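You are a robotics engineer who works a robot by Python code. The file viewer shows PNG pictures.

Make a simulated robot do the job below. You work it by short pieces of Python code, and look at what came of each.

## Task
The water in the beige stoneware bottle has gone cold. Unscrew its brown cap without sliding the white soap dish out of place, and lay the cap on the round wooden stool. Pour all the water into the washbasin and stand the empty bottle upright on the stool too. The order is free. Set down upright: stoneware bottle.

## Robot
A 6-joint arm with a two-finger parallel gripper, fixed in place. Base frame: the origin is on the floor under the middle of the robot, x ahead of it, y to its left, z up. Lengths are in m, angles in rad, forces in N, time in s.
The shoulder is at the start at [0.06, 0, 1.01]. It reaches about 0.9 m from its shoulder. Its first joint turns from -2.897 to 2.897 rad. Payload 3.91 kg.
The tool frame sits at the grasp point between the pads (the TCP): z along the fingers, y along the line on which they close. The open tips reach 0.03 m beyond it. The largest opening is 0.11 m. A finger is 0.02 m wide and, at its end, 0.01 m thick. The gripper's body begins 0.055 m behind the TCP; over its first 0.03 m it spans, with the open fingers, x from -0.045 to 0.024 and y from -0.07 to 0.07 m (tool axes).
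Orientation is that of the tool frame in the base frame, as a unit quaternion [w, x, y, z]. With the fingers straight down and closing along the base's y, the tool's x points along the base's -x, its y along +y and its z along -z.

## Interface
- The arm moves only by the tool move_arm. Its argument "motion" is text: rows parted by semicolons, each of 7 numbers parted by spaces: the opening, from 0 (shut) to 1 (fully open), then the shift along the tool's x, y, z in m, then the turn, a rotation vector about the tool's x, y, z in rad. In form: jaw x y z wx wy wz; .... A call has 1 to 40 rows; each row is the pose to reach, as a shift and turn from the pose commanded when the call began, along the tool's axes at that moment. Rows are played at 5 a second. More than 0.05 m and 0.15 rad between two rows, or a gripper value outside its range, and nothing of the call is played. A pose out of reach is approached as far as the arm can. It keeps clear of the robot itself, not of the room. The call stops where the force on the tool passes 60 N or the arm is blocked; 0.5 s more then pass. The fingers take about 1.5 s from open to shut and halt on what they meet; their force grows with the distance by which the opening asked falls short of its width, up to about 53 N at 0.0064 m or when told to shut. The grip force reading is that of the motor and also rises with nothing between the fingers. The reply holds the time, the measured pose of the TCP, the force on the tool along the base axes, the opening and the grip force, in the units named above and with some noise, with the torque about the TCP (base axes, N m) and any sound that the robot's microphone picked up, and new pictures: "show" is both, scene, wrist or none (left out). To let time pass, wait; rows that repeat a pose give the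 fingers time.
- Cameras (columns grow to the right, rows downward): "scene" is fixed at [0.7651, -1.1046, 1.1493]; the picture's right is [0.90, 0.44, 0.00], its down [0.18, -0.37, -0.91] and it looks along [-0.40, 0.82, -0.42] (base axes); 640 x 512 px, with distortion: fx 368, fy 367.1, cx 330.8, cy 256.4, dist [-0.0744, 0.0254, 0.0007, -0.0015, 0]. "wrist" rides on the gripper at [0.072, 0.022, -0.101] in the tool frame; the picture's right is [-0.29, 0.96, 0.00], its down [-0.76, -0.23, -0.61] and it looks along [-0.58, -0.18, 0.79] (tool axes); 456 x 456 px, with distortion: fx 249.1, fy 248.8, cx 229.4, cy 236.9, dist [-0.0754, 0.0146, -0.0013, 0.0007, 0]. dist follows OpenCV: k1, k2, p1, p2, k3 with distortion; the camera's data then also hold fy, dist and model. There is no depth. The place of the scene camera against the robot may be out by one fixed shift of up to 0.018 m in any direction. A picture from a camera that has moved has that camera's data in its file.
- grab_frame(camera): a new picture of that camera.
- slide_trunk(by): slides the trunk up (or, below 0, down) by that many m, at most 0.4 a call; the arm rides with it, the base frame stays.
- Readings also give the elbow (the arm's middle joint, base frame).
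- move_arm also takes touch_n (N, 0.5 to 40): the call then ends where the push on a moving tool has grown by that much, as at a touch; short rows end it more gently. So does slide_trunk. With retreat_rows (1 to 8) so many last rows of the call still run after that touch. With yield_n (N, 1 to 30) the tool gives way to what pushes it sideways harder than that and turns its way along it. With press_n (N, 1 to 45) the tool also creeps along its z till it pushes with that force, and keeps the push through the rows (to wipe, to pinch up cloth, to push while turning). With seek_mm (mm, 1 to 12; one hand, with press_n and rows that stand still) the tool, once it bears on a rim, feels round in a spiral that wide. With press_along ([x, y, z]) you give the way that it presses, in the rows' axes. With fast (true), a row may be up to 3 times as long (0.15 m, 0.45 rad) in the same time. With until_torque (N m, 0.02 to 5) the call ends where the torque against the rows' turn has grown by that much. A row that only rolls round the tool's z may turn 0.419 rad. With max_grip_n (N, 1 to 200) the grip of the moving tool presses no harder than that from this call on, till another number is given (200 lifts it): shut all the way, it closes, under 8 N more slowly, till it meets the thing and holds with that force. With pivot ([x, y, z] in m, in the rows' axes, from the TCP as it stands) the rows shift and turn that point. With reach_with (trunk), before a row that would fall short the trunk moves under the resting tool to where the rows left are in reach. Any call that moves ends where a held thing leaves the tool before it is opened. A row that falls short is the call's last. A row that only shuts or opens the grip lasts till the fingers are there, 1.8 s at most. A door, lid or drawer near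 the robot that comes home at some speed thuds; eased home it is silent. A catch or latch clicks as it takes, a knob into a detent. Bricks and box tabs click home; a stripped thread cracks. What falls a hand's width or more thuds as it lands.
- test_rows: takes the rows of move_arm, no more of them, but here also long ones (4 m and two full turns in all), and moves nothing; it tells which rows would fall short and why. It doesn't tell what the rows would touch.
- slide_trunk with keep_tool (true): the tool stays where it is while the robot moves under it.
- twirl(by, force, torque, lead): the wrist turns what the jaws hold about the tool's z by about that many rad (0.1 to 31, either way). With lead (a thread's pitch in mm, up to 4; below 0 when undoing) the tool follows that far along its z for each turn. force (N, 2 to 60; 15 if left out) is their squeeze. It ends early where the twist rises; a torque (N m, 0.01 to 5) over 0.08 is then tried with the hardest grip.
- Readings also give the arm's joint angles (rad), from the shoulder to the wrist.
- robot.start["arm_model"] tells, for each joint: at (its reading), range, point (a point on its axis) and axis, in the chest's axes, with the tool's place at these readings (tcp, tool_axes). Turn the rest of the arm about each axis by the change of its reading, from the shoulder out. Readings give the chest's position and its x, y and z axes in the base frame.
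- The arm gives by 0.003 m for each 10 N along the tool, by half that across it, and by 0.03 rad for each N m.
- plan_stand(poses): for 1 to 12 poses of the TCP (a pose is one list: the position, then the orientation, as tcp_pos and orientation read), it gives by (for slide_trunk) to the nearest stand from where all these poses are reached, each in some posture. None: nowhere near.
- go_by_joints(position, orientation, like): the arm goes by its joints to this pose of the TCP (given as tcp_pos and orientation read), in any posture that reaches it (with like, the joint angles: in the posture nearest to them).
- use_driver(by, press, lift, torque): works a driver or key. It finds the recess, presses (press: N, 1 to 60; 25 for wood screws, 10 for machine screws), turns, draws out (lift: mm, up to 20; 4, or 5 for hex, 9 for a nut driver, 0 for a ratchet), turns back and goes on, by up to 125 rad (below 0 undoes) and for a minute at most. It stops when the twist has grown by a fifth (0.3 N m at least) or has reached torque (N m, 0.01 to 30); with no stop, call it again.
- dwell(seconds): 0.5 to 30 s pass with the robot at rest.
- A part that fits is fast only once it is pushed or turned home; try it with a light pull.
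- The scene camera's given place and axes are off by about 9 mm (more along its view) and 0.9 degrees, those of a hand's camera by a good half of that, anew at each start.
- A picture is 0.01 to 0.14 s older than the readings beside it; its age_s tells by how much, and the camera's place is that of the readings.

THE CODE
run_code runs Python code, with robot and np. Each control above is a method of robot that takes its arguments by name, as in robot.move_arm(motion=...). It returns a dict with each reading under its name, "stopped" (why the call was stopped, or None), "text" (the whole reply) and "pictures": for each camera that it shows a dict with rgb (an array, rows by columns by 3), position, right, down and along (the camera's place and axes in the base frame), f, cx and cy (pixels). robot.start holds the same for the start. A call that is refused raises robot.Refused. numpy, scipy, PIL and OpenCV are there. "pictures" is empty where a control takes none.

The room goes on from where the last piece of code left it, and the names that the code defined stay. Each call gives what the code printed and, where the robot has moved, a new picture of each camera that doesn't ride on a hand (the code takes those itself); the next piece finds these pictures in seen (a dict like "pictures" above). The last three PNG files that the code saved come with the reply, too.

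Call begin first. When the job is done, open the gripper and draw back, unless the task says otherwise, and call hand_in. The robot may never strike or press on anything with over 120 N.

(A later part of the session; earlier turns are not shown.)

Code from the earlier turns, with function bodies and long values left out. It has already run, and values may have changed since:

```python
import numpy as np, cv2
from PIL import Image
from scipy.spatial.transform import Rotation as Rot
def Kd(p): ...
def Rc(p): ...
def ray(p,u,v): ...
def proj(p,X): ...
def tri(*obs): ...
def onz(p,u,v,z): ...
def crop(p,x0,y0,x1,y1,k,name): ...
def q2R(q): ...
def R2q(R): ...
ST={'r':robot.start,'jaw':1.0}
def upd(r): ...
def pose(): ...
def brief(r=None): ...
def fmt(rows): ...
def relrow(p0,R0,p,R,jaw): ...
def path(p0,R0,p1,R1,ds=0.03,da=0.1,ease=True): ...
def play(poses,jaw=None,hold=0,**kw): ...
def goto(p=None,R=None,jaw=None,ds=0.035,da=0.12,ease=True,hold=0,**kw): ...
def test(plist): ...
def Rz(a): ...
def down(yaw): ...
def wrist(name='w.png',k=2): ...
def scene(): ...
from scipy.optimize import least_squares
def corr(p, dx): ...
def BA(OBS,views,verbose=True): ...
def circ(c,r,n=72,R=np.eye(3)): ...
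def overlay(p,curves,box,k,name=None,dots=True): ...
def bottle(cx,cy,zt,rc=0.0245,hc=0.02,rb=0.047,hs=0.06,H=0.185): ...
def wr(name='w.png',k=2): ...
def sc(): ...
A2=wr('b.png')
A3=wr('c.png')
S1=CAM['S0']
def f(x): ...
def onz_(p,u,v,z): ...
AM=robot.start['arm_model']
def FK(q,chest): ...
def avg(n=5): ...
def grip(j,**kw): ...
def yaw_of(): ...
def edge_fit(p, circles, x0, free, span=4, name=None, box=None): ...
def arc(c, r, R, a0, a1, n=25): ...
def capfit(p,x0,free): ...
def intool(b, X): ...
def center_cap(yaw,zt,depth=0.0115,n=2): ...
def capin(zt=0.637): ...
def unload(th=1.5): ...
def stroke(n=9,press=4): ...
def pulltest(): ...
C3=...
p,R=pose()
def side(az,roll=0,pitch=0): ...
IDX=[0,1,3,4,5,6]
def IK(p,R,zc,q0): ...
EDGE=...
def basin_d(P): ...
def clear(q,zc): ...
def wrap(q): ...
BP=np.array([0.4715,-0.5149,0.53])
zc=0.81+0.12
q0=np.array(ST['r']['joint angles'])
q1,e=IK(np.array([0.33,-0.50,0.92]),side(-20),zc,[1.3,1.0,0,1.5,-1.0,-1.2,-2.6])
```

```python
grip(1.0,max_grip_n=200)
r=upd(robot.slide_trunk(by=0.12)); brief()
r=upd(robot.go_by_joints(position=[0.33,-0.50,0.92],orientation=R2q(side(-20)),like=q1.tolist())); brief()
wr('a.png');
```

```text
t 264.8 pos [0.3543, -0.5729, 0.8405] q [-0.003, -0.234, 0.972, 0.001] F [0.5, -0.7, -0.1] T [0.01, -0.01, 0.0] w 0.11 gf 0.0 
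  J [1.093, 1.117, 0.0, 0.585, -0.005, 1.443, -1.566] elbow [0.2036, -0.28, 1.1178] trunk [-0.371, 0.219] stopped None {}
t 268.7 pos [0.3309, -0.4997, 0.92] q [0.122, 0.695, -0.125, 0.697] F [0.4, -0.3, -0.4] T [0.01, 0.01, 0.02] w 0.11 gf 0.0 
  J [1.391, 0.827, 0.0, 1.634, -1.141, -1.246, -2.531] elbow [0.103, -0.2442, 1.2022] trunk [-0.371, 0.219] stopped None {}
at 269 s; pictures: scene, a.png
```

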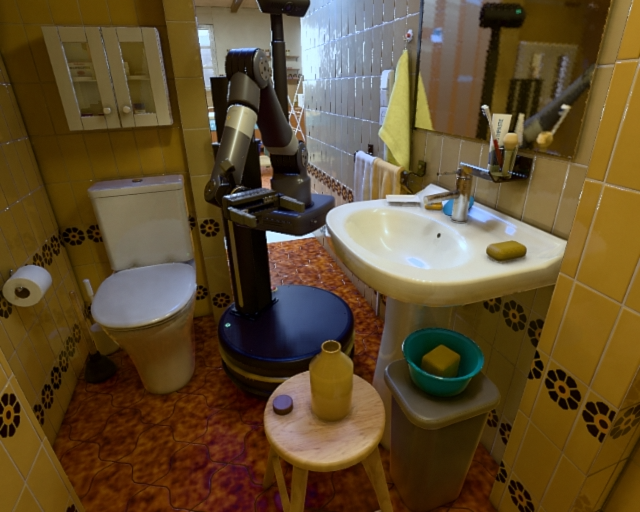

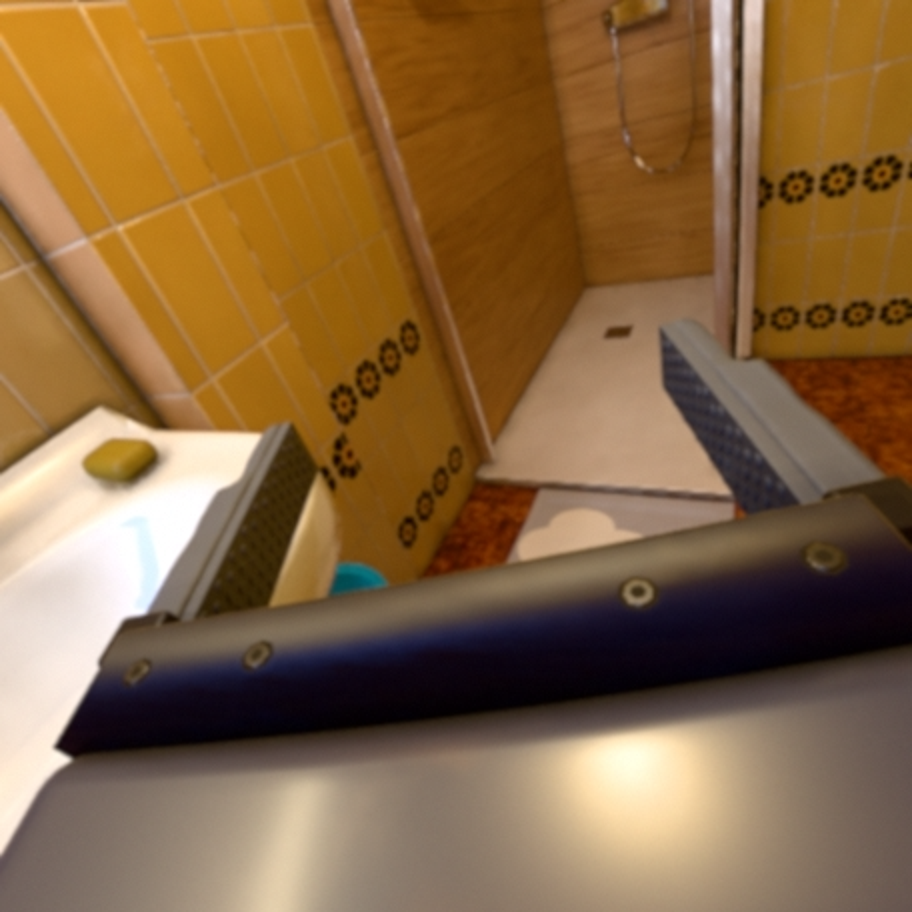

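```python
AZ=-20;AD=np.array([np.cos(np.radians(AZ)),np.sin(np.radians(AZ)),0])
r=goto([0.33,-0.475,0.90],side(AZ)); 
r=upd(robot.slide_trunk(by=-0.23)); brief()
r=goto(BP-0.14*AD+[0,0,0.04],side(AZ),ds=0.02); brief()
r=goto(BP-0.13*AD,side(AZ),ds=0.01,hold=2); avg(4); brief()
E1=wr(None)
def bmodel(c,z0=0.451): return [circ([c[0],c[1],z0+0.184],0.021),circ([c[0],c[1],z0+0.126],0.0495),circ([c[0],c[1],z0+0.079],0.0495),circ([c[0],c[1],z0],0.0495)]
overlay(E1,bmodel(BP),(0,0,456,456),2,'a.png'); crop(sc(),200,260,400,480,5,'c.png')
```

```text
t 272.9 pos [0.3271, -0.4749, 0.67] q [0.122, 0.7, -0.12, 0.694] F [0.0, -0.5, 0.1] T [-0.02, -0.02, 0.01] w 0.11 gf 0.0 
  J [1.389, 0.843, 0.0, 1.71, -1.124, -1.283, -2.62] elbow [0.1086, -0.2461, 0.9634] trunk [-0.141, 0.449] stopped None {}
t 274.8 pos [0.3411, -0.4669, 0.5702] q [0.123, 0.694, -0.122, 0.699] F [-0.5, 0.5, -0.6] T [-0.01, 0.0, 0.03] w 0.11 gf 0.1 
  J [1.349, 1.11, 0.0, 1.66, -1.03, -1.379, -2.826] elbow [0.1282, -0.3053, 0.8936] trunk [-0.141, 0.449] stopped None {}
t 278.6 pos [0.3501, -0.4717, 0.5286] q [0.1223, 0.6949, -0.122, 0.6981] F [-0.075, -0.325, 0.325] T [0.0, 0.0, 0.015] w 0.11 gf 0.1 
  J [1.333, 1.222, 0.0, 1.59, -1.009, -1.396, -2.864] elbow [0.1376, -0.3243, 0.8571] trunk [-0.141, 0.449] stopped None {}
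at 279 s; pictures: scene, a.png, c.png
```

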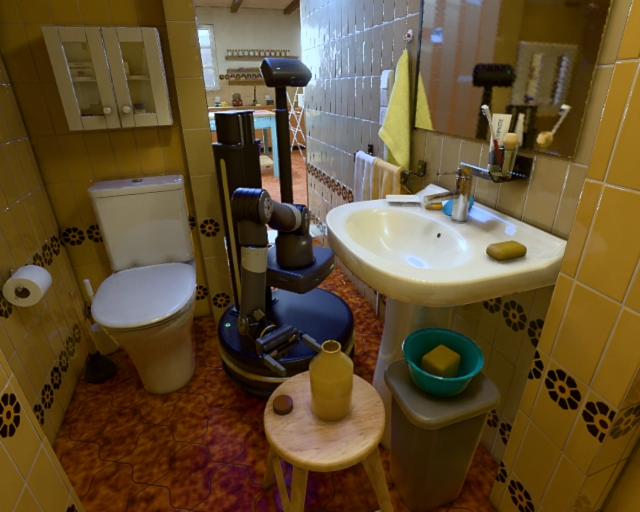

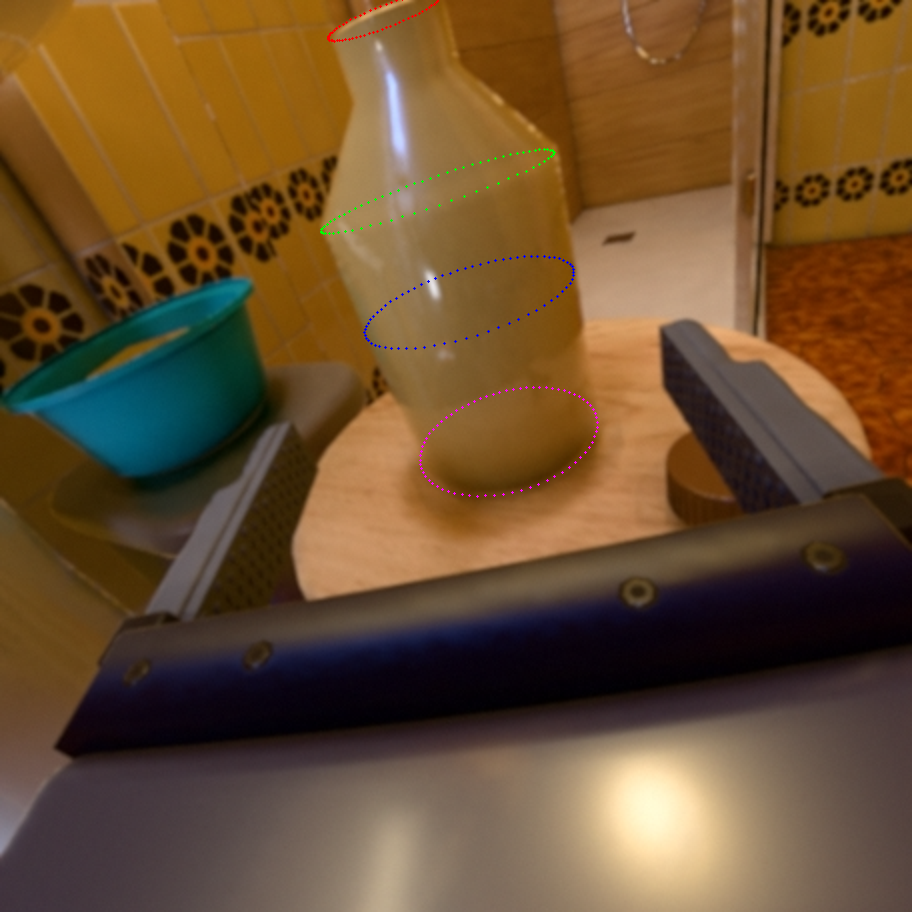

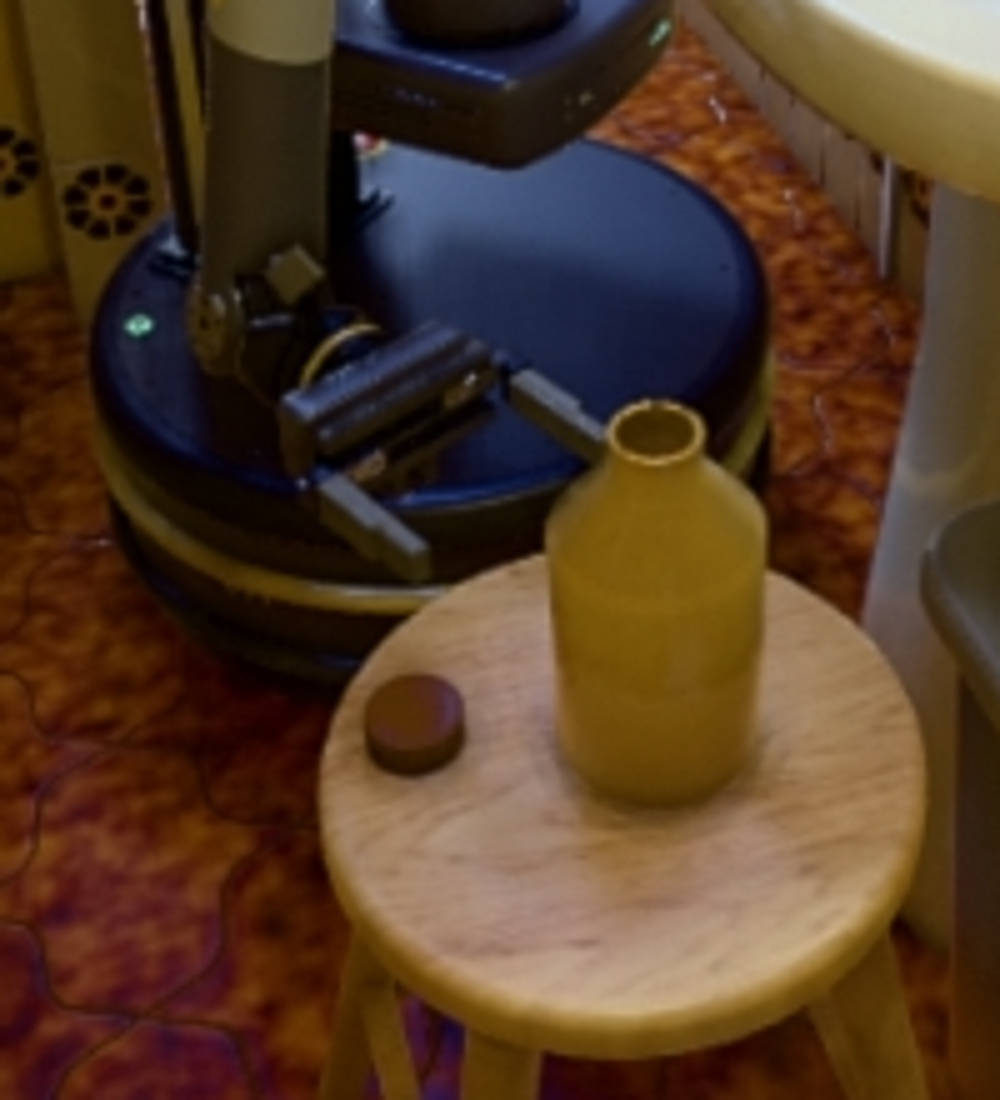

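```python
def sidefit(p,c,z0=0.451):
    def cf(x):
        d=np.array(p['position'][:2])-x[:2];D=np.linalg.norm(d);az=np.arctan2(d[1],d[0]);h=np.arccos(x[2]/D)
        zs=np.linspace(z0+0.07,z0+0.12,14)
        return [np.c_[0*zs+x[0]+x[2]*np.cos(az+s*h),0*zs+x[1]+x[2]*np.sin(az+s*h),zs] for s in (1,-1)]
    return edge_fit(p,cf,[c[0],c[1],0.0495],[0,1],span=4)
x,e=sidefit(E1,BP);print(x,e,intool(E1,[x[0],x[1],0.53]).round(4))
r=goto(BP-0.075*AD,side(AZ),ds=0.005,ease=False,touch_n=3); avg(4); brief()
E2=wr(None);x,e=sidefit(E2,BP);print(x,e,intool(E2,[x[0],x[1],0.53]).round(4))
overlay(E2,bmodel(x),(0,0,456,456),2,'a.png');
```

```text
[ 0.47061434 -0.51548005  0.0495    ] 0.2339265290995403 [ 1.000e-04 -1.900e-03  1.271e-01]
t 283.4 pos [0.4, -0.4898, 0.5285] q [0.1247, 0.6979, -0.1262, 0.6939] F [0.275, -0.075, 0.325] T [-0.01, 0.0, -0.0075] w 0.11 gf 0.2 
  J [1.23, 1.236, 0.0, 1.487, -0.92, -1.3, -2.813] elbow [0.1738, -0.3156, 0.8488] trunk [-0.141, 0.449] stopped None {}
[ 0.47170342 -0.51282209  0.0495    ] 0.17225236492962612 [ 0.0006 -0.0025  0.0735]
at 283 s; pictures: scene, a.png
```

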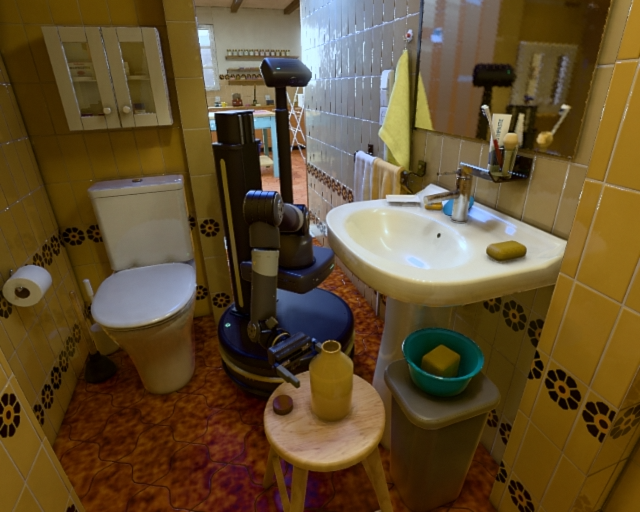

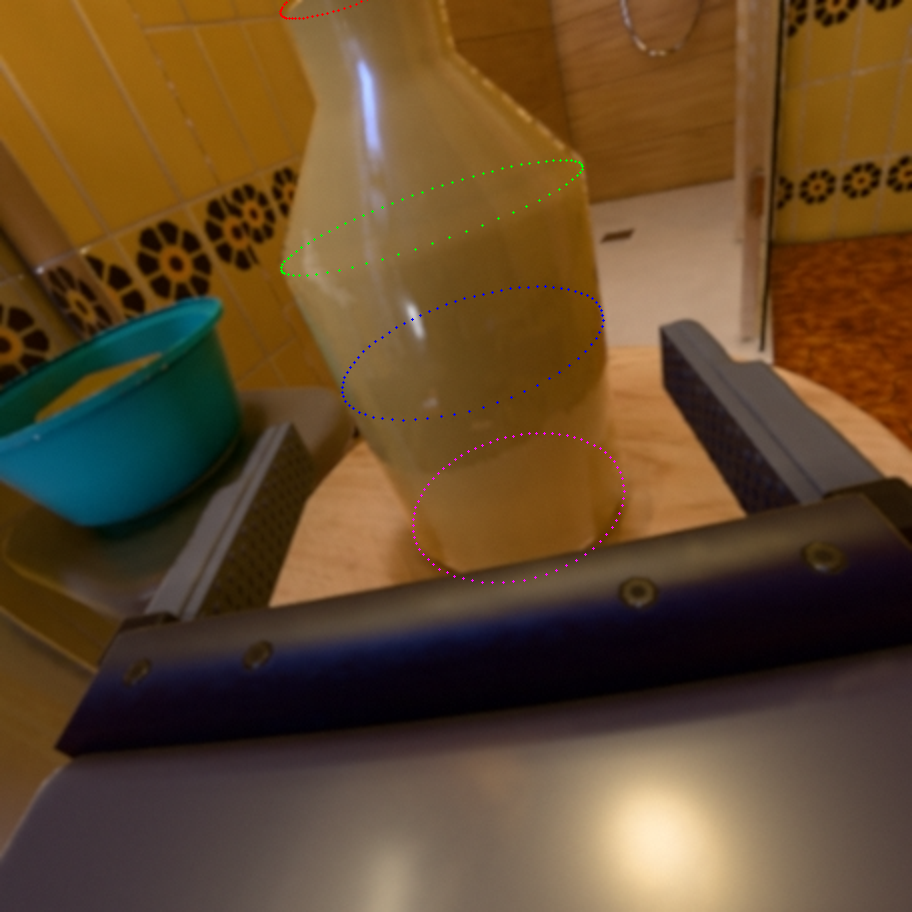

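```python
rows=[[1,0,-0.001,0.004*i,0,0,0] for i in range(1,18)]+[[1,0,-0.001,0.071,0,0,0]]*2
r=upd(robot.move_arm(motion=fmt(rows),touch_n=2.5)); print(r['stopped']); avg(4); brief()
E3=wr(None);x,e=sidefit(E3,BP);print(x,e,intool(E3,[x[0],x[1],0.53]).round(4))
overlay(E3,bmodel(x),(0,0,456,456),2,'a.png'); crop(sc(),220,280,400,480,5,'c.png')
```

```text
None
t 289.4 pos [0.4668, -0.5149, 0.5301] q [0.1245, 0.6979, -0.1262, 0.6939] F [-0.1, -0.3, 0.025] T [-0.0125, -0.005, -0.0175] w 0.11 gf 0.1 
  J [1.117, 1.286, 0.0, 1.306, -0.843, -1.176, -2.74] elbow [0.2105, -0.3068, 0.8343] trunk [-0.141, 0.449] stopped None {}
[ 0.47011403 -0.5131766   0.0495    ] 0.24985714450731417 [ 0.0011 -0.0015  0.0019]
at 289 s; pictures: scene, a.png, c.png
```

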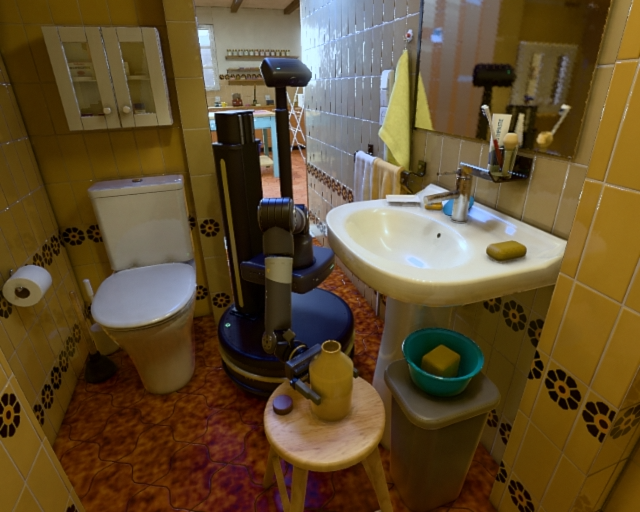

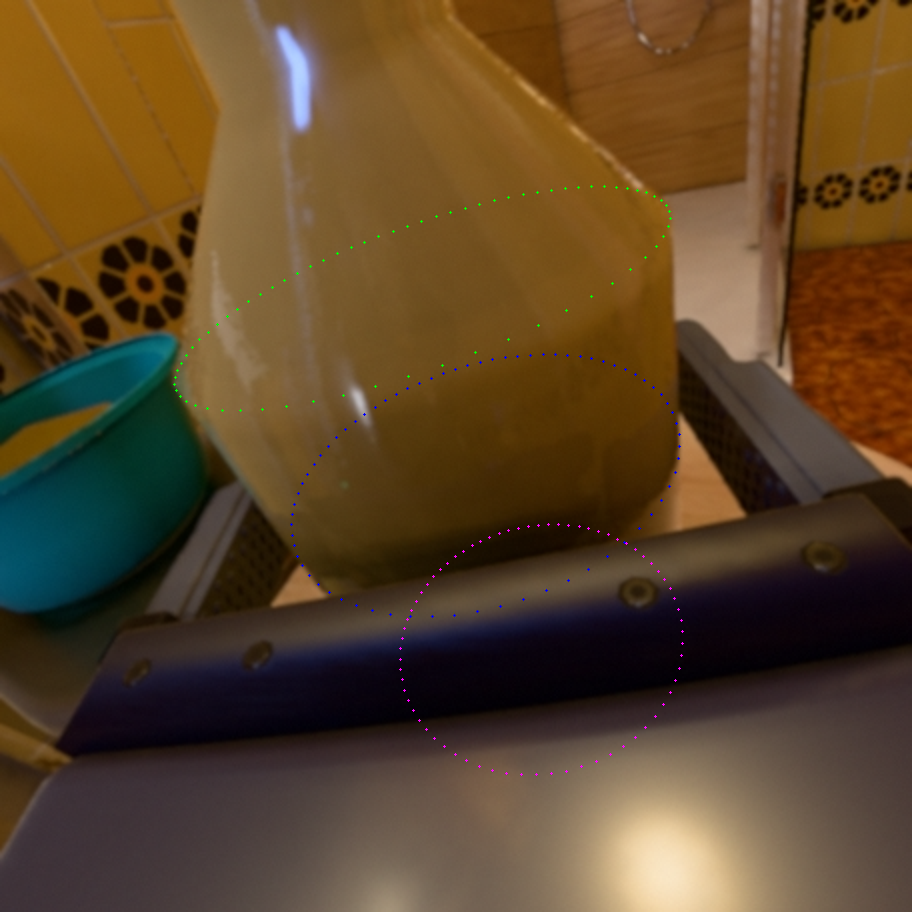

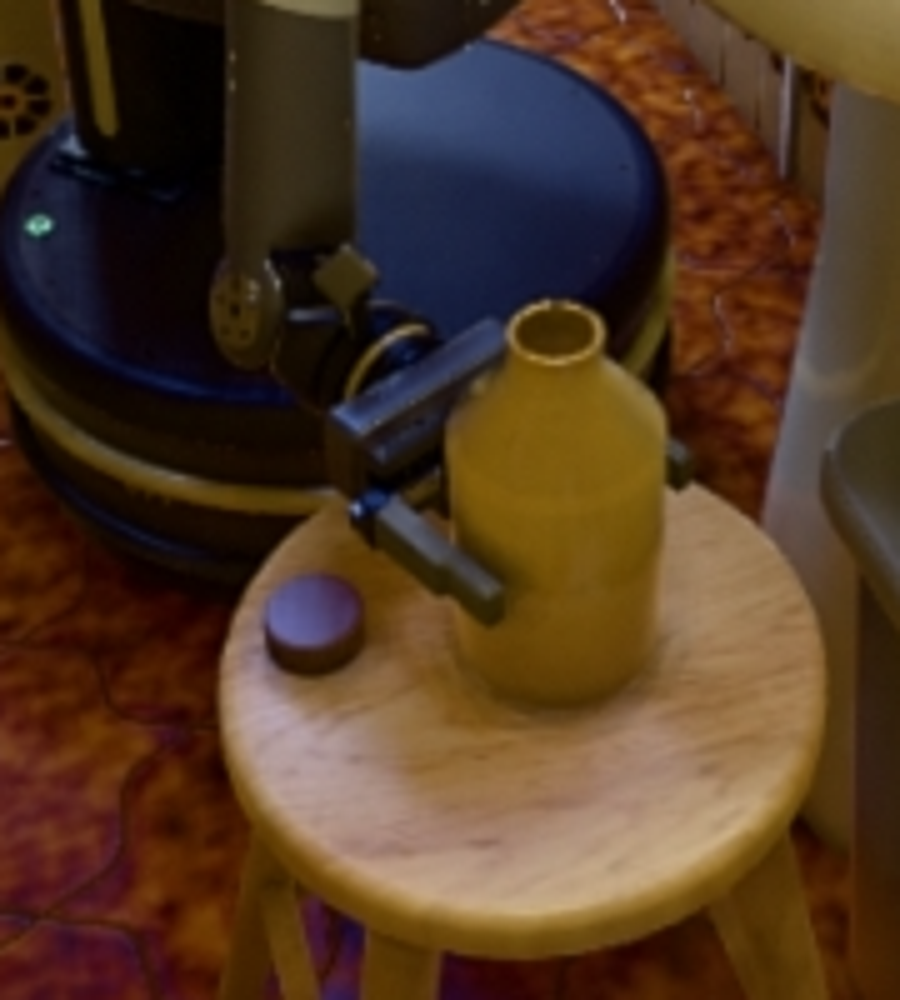

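```python
grip(0.0,max_grip_n=7); grip(0.0,max_grip_n=200); avg(3); brief()
E4=wr(None);x,e=sidefit(E4,BP);print(x,e,intool(E4,[x[0],x[1],0.53]).round(4))
p,R=pose(); r=goto(p+[0,0,0.03],side(AZ),ds=0.005,hold=2); avg(8); brief()
E5=wr('a.png'); crop(sc(),220,280,400,480,5,'c.png')
```

```text
t 292.7 pos [0.467, -0.5145, 0.5301] q [0.1259, 0.6977, -0.1269, 0.6937] F [-1.1, 2.2, 0.2667] T [-0.03, -0.02, -0.0067] w 0.0978 gf 51.9 
  J [1.117, 1.286, 0.0, 1.306, -0.841, -1.178, -2.742] elbow [0.2105, -0.3068, 0.8343] trunk [-0.141, 0.449] stopped None {}
[ 0.47020168 -0.51327353  0.0495    ] 0.2534827987126684 [ 0.0011 -0.0011  0.002 ]
t 299.3 pos [0.4679, -0.5135, 0.5593] q [0.1226, 0.6975, -0.1238, 0.6951] F [-0.2375, 0.0125, -14.9875] T [0.0212, 0.0625, 0.0138] w 0.0978 gf 51.6 
  J [1.119, 1.216, 0.0, 1.339, -0.862, -1.162, -2.709] elbow [0.2049, -0.2972, 0.8577] trunk [-0.141, 0.449] stopped None {}
at 299 s; pictures: scene, a.png, c.png
```

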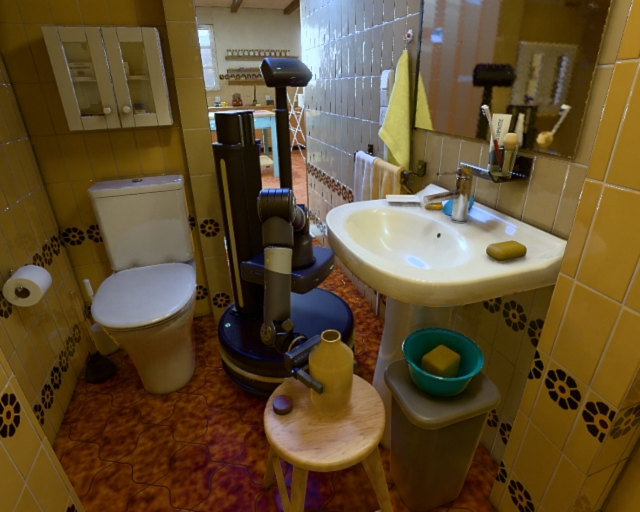

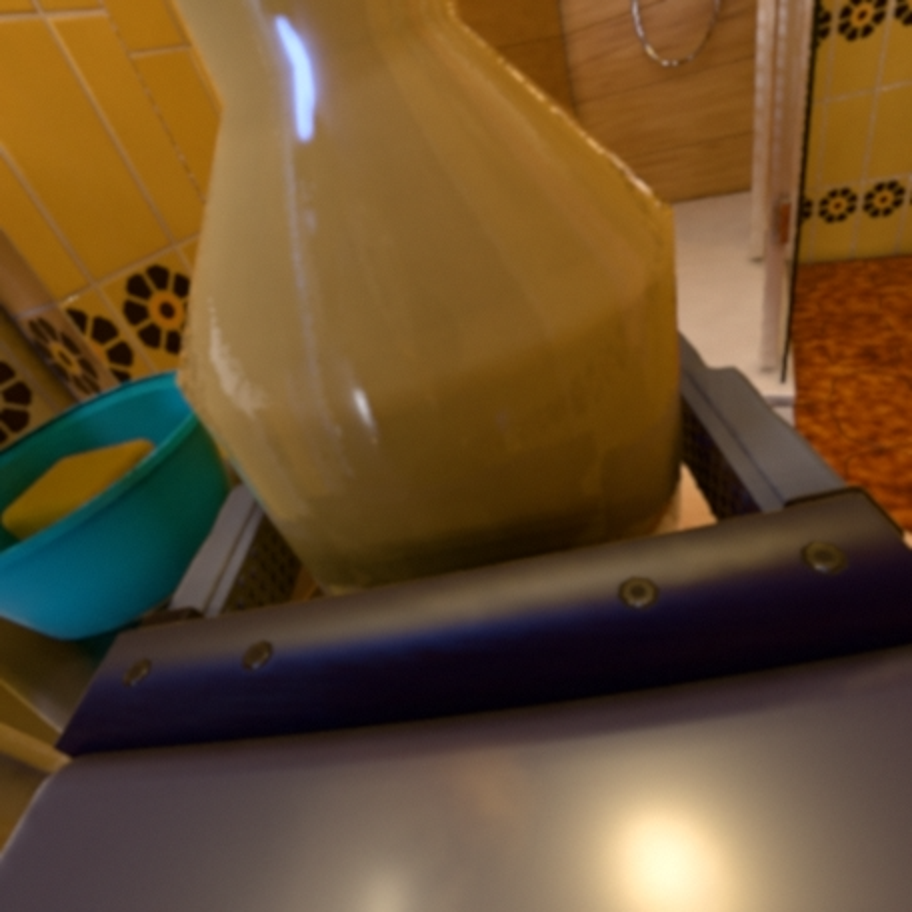

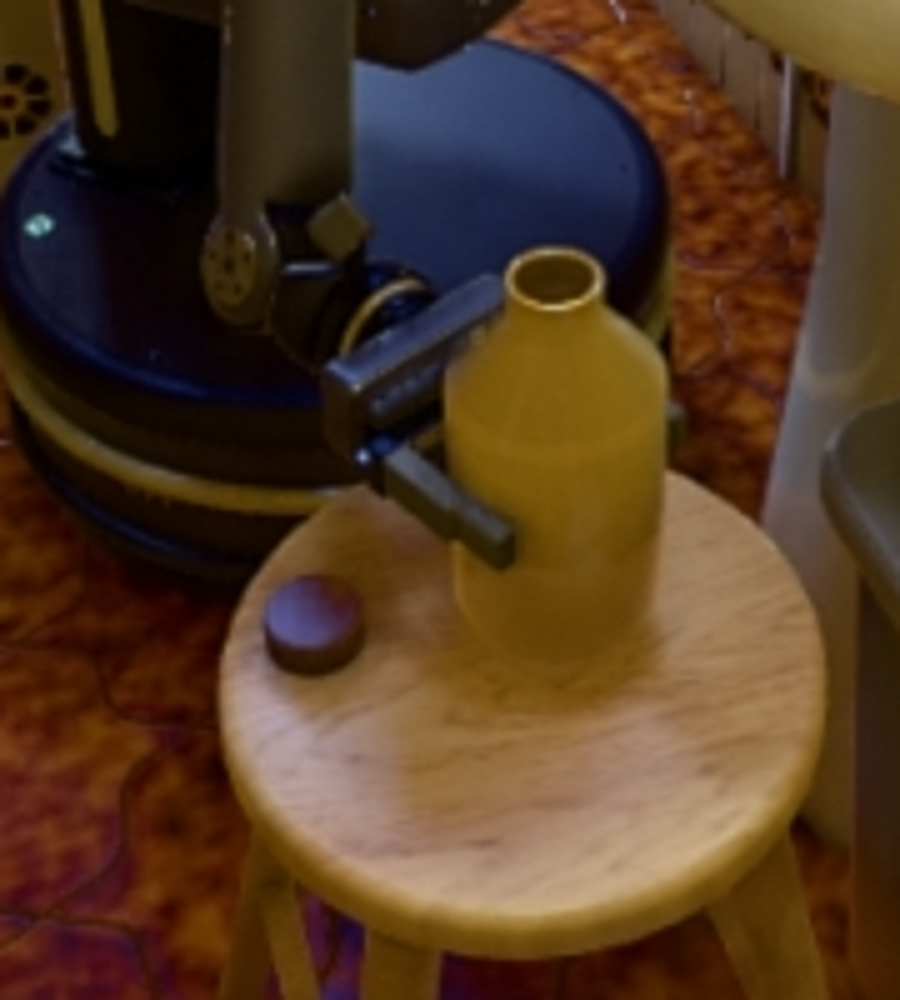

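```python
PAZ=35;PD=np.array([np.sin(np.radians(PAZ)),-np.cos(np.radians(PAZ)),0]);LIP=np.array([0.482,-0.142,0])
def pourpose(th):
    t=np.radians(max(th,60));h=0.105*np.sin(t)+0.021*np.cos(t)
    z=np.interp(th,[0,45,70,105,135,165],[0.93,0.925,0.905,0.905,0.92,0.93])
    P=LIP-PD*h;P[2]=z;return P,side(PAZ,th)
q=np.array(ST['r']['joint angles']);zc=0.88
for P,R in [([0.42,-0.52,0.80],side(-20)),([0.42,-0.52,0.93],side(-20)),([0.43,-0.3,0.93],side(10))]+[pourpose(t) for t in (0,45,70,90,120,140,165)]:
    q,e=IK(np.array(P),R,zc,q);print(np.round(P,3),q.round(2),round(e,4),np.array(clear(q,zc)))
r=goto([0.45,-0.52,0.60],side(AZ),ds=0.012);r=goto([0.42,-0.52,0.66],side(AZ),ds=0.012); brief()
r=upd(robot.slide_trunk(by=0.18)); brief()
r=goto([0.42,-0.52,0.93],side(AZ),ds=0.015); avg(3); brief()
wr('a.png');
```

```text
[ 0.42 -0.52  0.8 ] [ 1.21  1.05  0.    1.44 -0.97 -1.17 -2.62] 0.0 [0.209 0.259 0.223 0.181]
[ 0.42 -0.52  0.93] [ 1.21  0.78  0.    1.46 -1.09 -1.03 -2.37] 0.0 [0.212 0.323 0.268 0.226]
[ 0.43 -0.3   0.93] [ 1.11  0.58  0.    1.84 -1.35 -1.38 -2.44] 0.0 [0.212 0.332 0.203 0.139]
[ 0.424 -0.059  0.93 ] [ 0.73  0.38  0.    2.19 -1.38 -1.45 -2.58] 0.0 [0.212 0.34  0.139 0.135]
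[ 0.424 -0.059  0.925] [ 0.73  0.4   0.    2.19 -1.37 -1.45 -1.82] 0.0 [0.212 0.337 0.134 0.13 ]
[ 0.421 -0.055  0.905] [ 0.73  0.46  0.    2.21 -1.36 -1.47 -1.47] 0.0 [0.212 0.324 0.115 0.11 ]
[ 0.422 -0.056  0.905] [ 0.73  0.47  0.    2.21 -1.36 -1.47 -1.12] 0.0 [0.212 0.324 0.115 0.11 ]
[ 0.436 -0.076  0.913] [ 0.75  0.48  0.    2.14 -1.39 -1.46 -0.53] 0.0 [0.212 0.324 0.122 0.117]
[ 0.453 -0.1    0.922] [ 0.77  0.49  0.    2.04 -1.41 -1.46 -0.1 ] 0.0 [0.212 0.322 0.131 0.127]
[ 0.478 -0.136  0.93 ] [ 0.79  0.55  0.    1.9  -1.44 -1.46  0.43] 0.0 [0.212 0.316 0.14  0.135]
t 302.6 pos [0.4201, -0.5201, 0.659] q [0.123, 0.694, -0.122, 0.698] F [-0.5, 0.3, -15.9] T [0.04, 0.06, 0.01] w 0.0978 gf 51.1 
  J [1.215, 0.967, 0.0, 1.47, -0.991, -1.143, -2.571] elbow [0.1632, -0.263, 0.9365] trunk [-0.141, 0.449] stopped None {}
t 305.4 pos [0.4182, -0.5196, 0.8404] q [0.124, 0.695, -0.123, 0.698] F [-0.2, -0.4, -14.7] T [0.03, 0.06, 0.01] w 0.0978 gf 51.9 
  J [1.215, 0.956, 0.0, 1.471, -0.995, -1.138, -2.562] elbow [0.1602, -0.2632, 1.1119] trunk [-0.321, 0.269] stopped None {}
t 309.6 pos [0.4219, -0.5194, 0.9284] q [0.123, 0.6953, -0.123, 0.6973] F [0.1667, 0.2, -15.6] T [0.02, 0.0433, -0.0033] w 0.0978 gf 51.2 
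  J [1.211, 0.773, 0.0, 1.463, -1.08, -1.035, -2.375] elbow [0.1421, -0.2193, 1.1578] trunk [-0.321, 0.269] stopped None {}
at 310 s; pictures: scene, a.png
```

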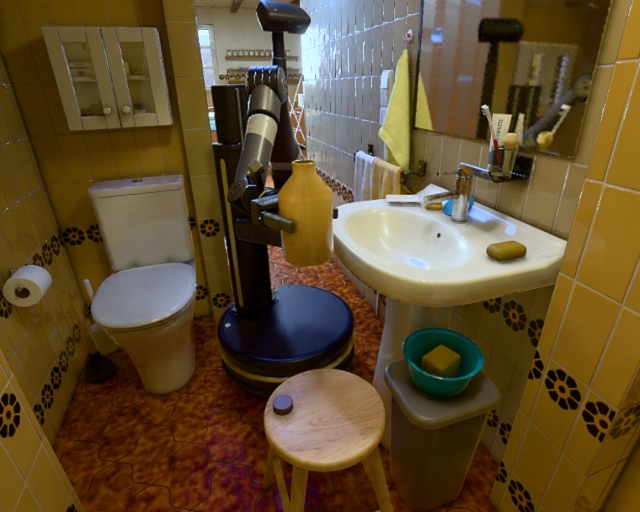

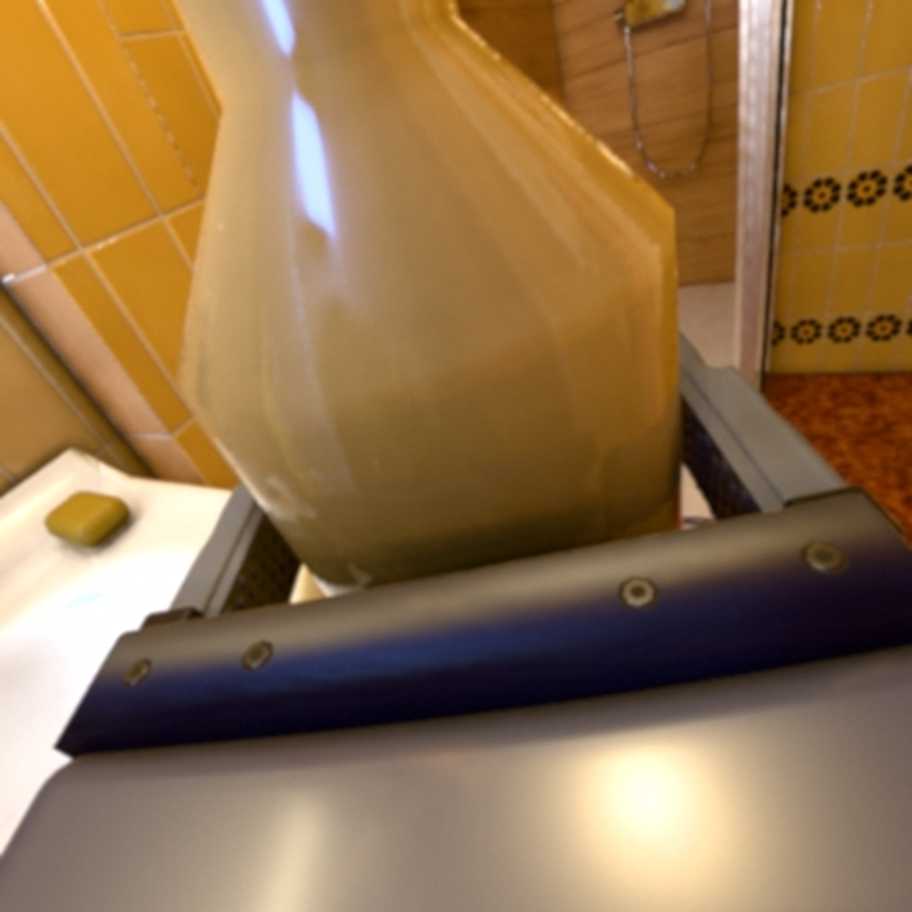

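```python
r=goto([0.43,-0.3,0.93],side(10),ds=0.02,da=0.06); 
r=goto(*pourpose(0),ds=0.02,da=0.06,hold=2); avg(10); brief()
F0=ST['r']['ft_force'][2]
wr('a.png'); crop(sc(),290,110,530,310,4,'c.png')
```

```text
t 323.3 pos [0.4222, -0.0595, 0.9287] q [-0.2113, 0.6755, 0.2113, 0.6741] F [-0.01, 0.21, -15.04] T [-0.033, 0.058, -0.008] w 0.0978 gf 52.1 
  J [0.738, 0.374, 0.0, 2.197, -1.381, -1.449, -2.581] elbow [0.1386, -0.071, 1.2286] trunk [-0.321, 0.269] stopped None {}
at 323 s; pictures: scene, a.png, c.png
```

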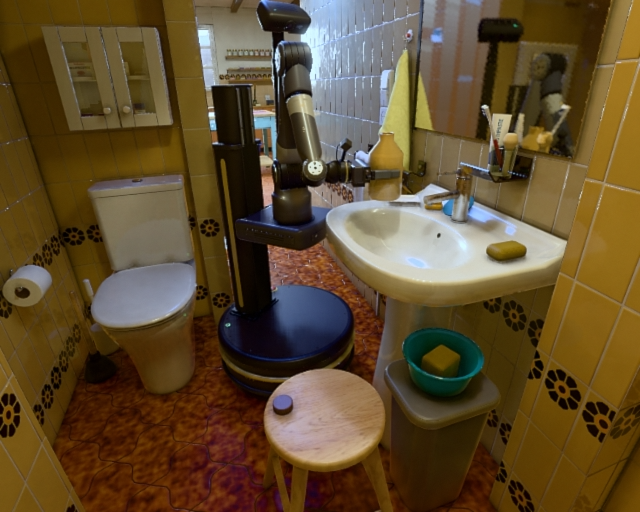

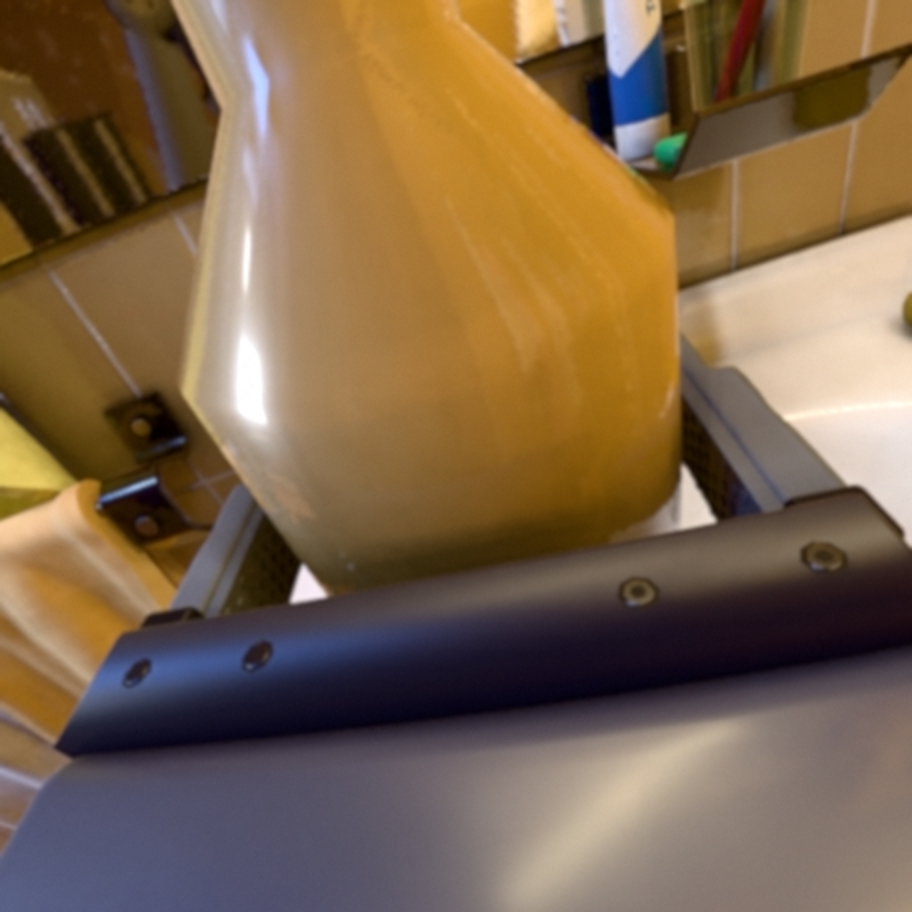

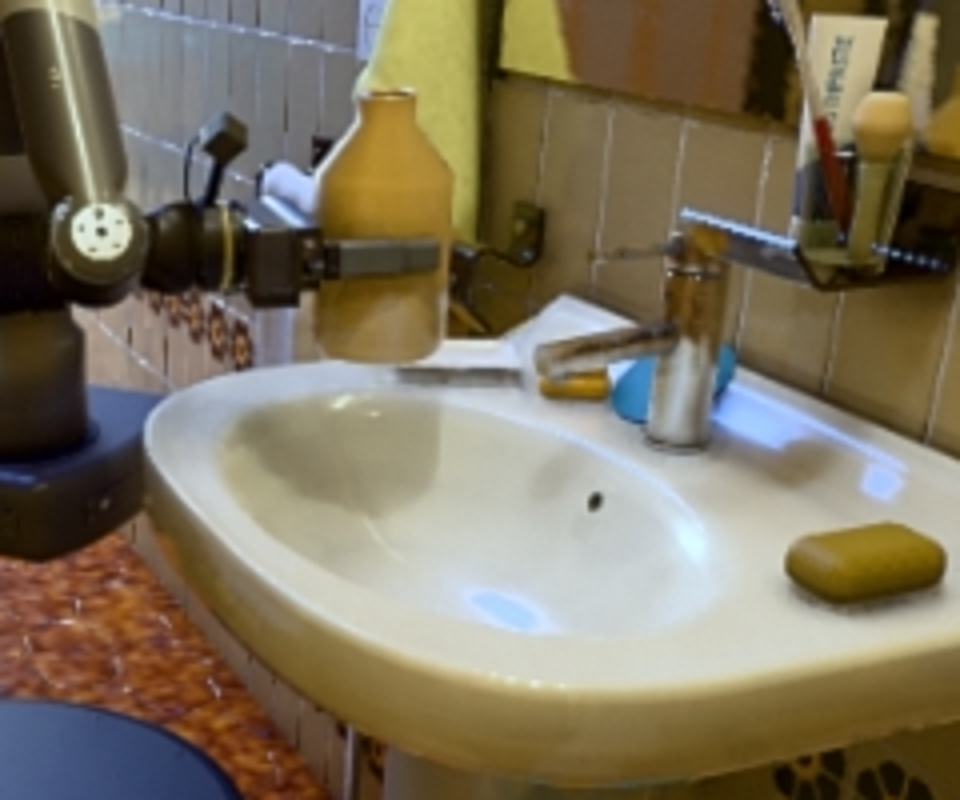

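```python
TH=[0]
def tilt(to,step=2.0,hold=0):
    n=max(1,int(np.ceil(abs(to-TH[0])/step)))
    r=play([pourpose(t) for t in np.linspace(TH[0],to,n+1)[1:]],hold=hold);TH[0]=to;return r
def weigh(s=1.5):
    r=robot.dwell(seconds=s);upd(r);return r
r=tilt(40,2.5); avg(2)
for t in (50,58,65,70,75,80,85,90):
    r=tilt(t,1.5); r2=weigh(); print(t,r2['tcp_pos'],r2['ft_force'],r2['torque'],r['stopped'],[l for l in (r['text']+'\n'+r2['text']).split('\n') if 'sound' in l or 'hear' in l])
    if r['stopped'] or r2['ft_force'][2]>F0+0.7: break
wr('a.png'); crop(sc(),290,110,530,310,4,'c.png')
```

```text
50 [0.4207, -0.0598, 0.9205] [-0.4, -0.3, -14.5] [-0.11, 0.0, -0.01] None []
58 [0.4255, -0.0589, 0.9137] [0.5, 0.2, -14.5] [-0.13, -0.04, 0.0] None []
65 [0.4229, -0.0568, 0.9099] [0.5, 0.0, -14.9] [-0.12, -0.04, 0.02] None []
70 [0.4212, -0.0553, 0.9044] [-0.6, 0.8, -14.0] [-0.14, -0.05, 0.01] None []
at 341 s; pictures: scene, a.png, c.png
```

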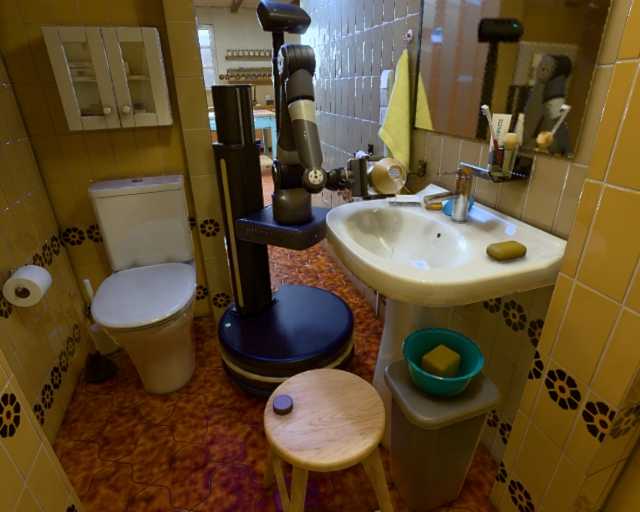

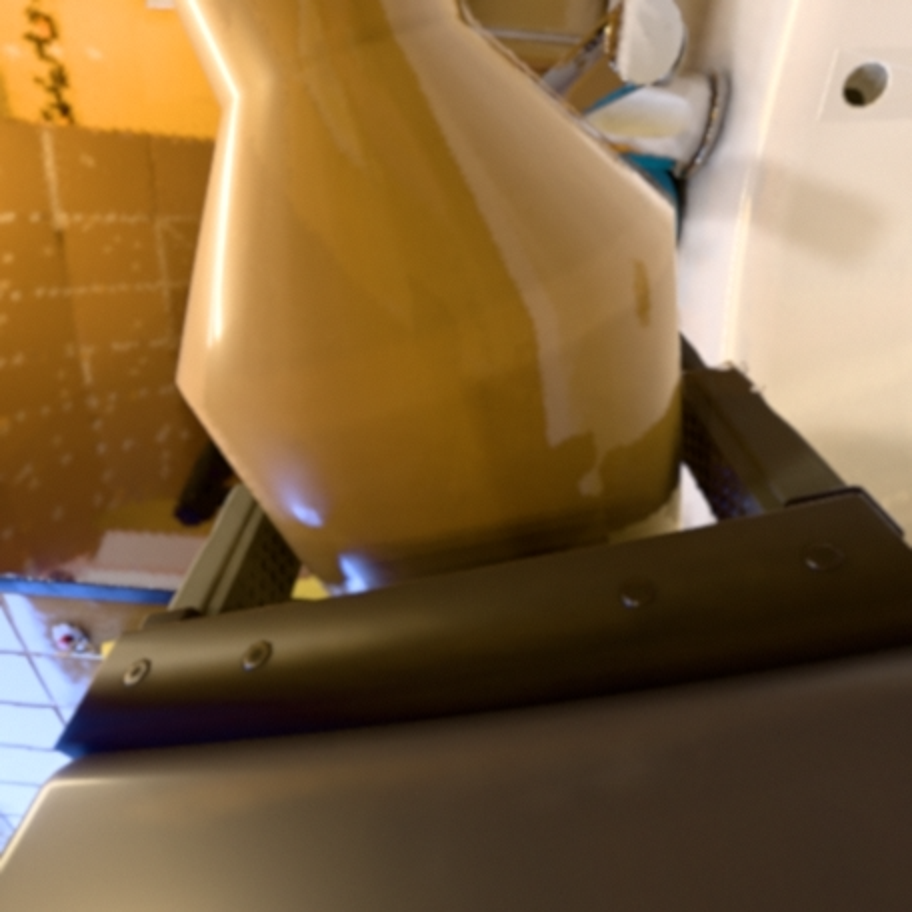

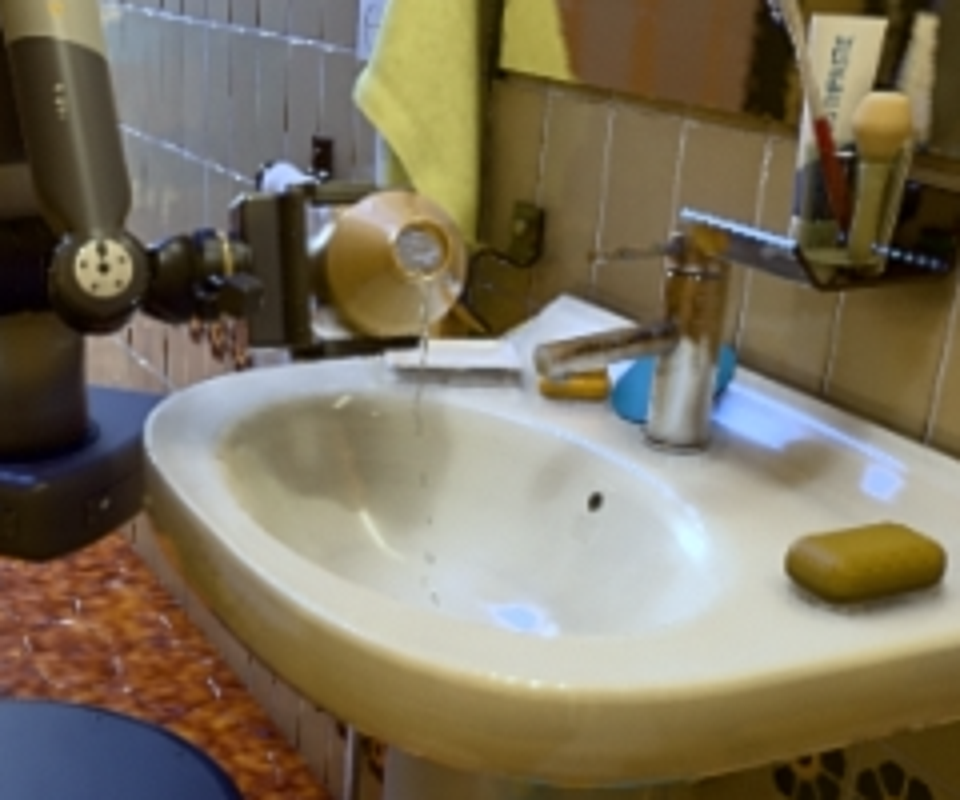

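```python
ims=[]
for t in (76,82,88,94,100):
    r=tilt(t,0.6); ims.append(scene()['rgb'][140:290,330:490]); print(t,r['tcp_pos'],r['ft_force'],r['torque'],r['stopped'],[l for l in r['text'].split('\n') if 'sound' in l or 'hear' in l])
    if r['stopped']: break
ims.append(scene()['rgb'][140:290,330:490])
while len(ims)<6: ims.append(ims[-1])
Image.fromarray(np.vstack([np.hstack(ims[:3]),np.hstack(ims[3:6])])).resize((1440,900),Image.BICUBIC).save('c.png')
```

```text
76 [0.4213, -0.0553, 0.9059] [0.0, -0.3, -13.9] [-0.14, -0.03, -0.01] None []
82 [0.4192, -0.0536, 0.9052] [0.7, 0.6, -12.6] [-0.13, -0.01, -0.01] None []
88 [0.4216, -0.0562, 0.9063] [-0.1, 0.3, -11.3] [-0.06, -0.04, 0.0] None []
94 [0.4232, -0.0568, 0.905] [-0.3, -0.5, -9.5] [-0.06, -0.01, -0.01] None []
100 [0.4251, -0.0607, 0.9046] [0.4, 1.0, -7.7] [-0.05, 0.05, 0.02] None []
at 356 s; pictures: scene, c.png
```

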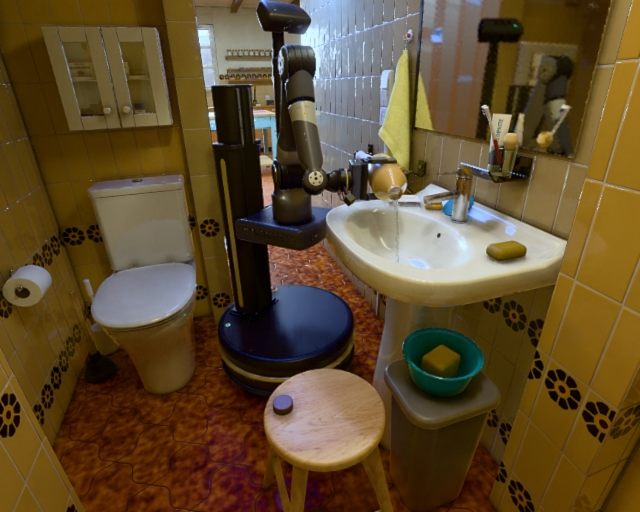

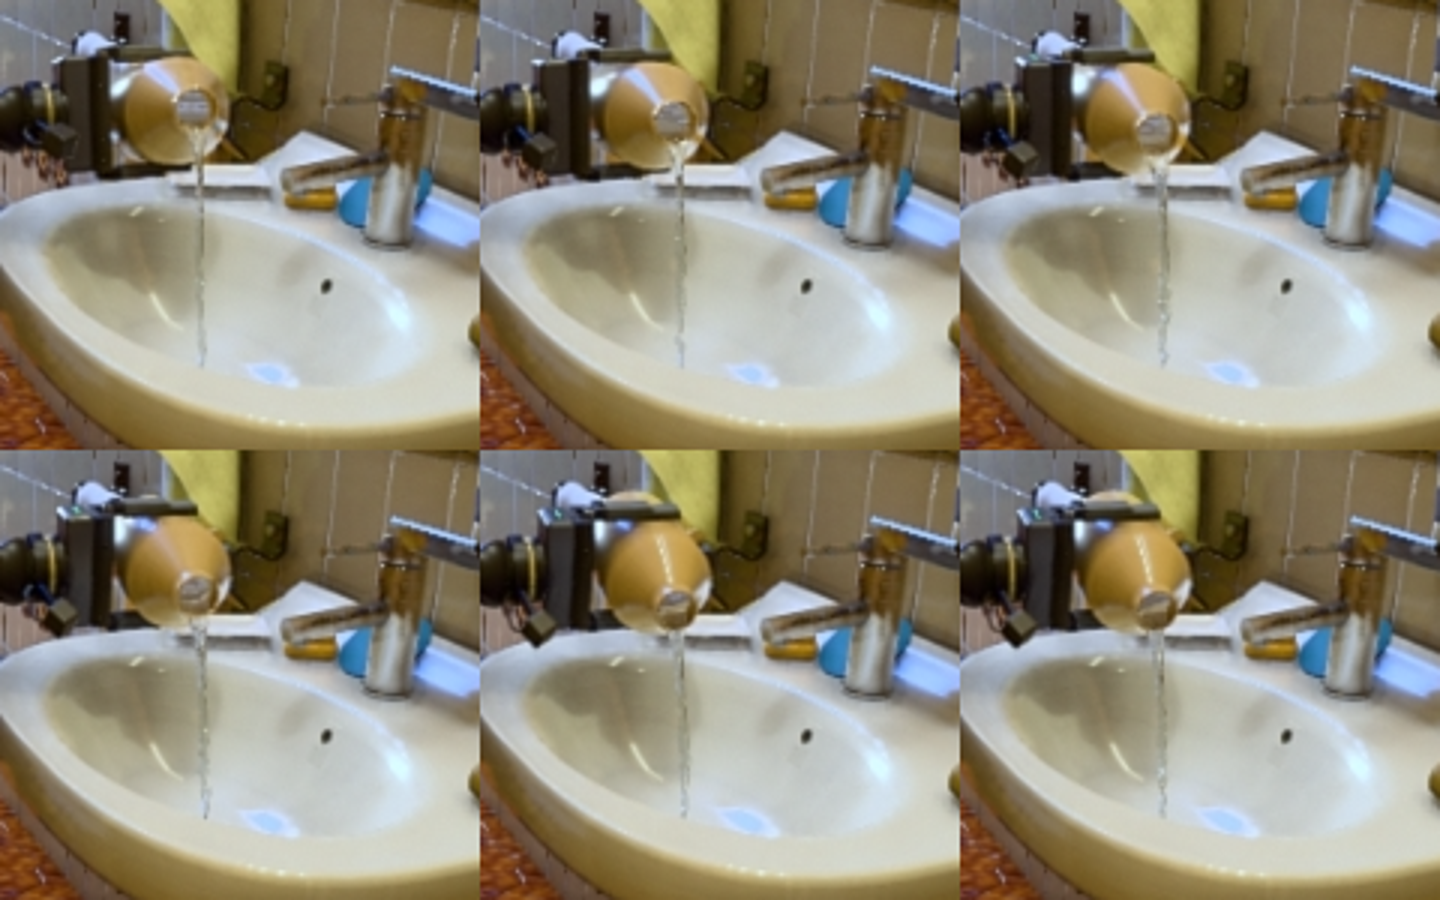

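```python
ims=[]
for t in (107,115,124,134,145,158):
    r=tilt(t,0.8); ims.append(scene()['rgb'][140:290,330:490]); print(t,r['tcp_pos'],r['ft_force'],r['torque'],r['stopped'],[l for l in r['text'].split('\n') if 'sound' in l or 'hear' in l])
    if r['stopped']: break
while len(ims)<6: ims.append(ims[-1])
Image.fromarray(np.vstack([np.hstack(ims[:3]),np.hstack(ims[3:6])])).resize((1440,900),Image.BICUBIC).save('c.png')
for i in range(3):
    r=weigh(3); print(r['ft_force'],r['torque'])
wr('a.png'); crop(sc(),290,110,530,310,4,'b.png')
```

```text
107 [0.4262, -0.0635, 0.9055] [-0.1, 0.0, -7.0] [-0.02, 0.01, 0.01] None []
115 [0.4333, -0.0722, 0.9096] [0.0, 0.1, -6.6] [-0.03, -0.02, 0.01] None []
124 [0.4393, -0.0796, 0.9151] [-1.4, -0.4, -6.5] [-0.05, -0.02, -0.01] None []
134 [0.4477, -0.0925, 0.9191] [0.2, 0.4, -7.1] [-0.04, -0.03, -0.01] None []
145 [0.4556, -0.1074, 0.9221] [-0.2, 0.5, -5.8] [-0.03, -0.02, 0.0] None []
158 [0.4718, -0.125, 0.9301] [0.0, -0.3, -6.7] [-0.02, 0.02, 0.0] None []
[0.4, -0.1, -6.0] [-0.03, 0.03, -0.01]
[-0.6, 0.2, -6.6] [0.01, 0.04, 0.02]
[0.0, 0.7, -5.1] [0.0, 0.0, -0.01]
at 386 s; pictures: scene, c.png, a.png, b.png
```

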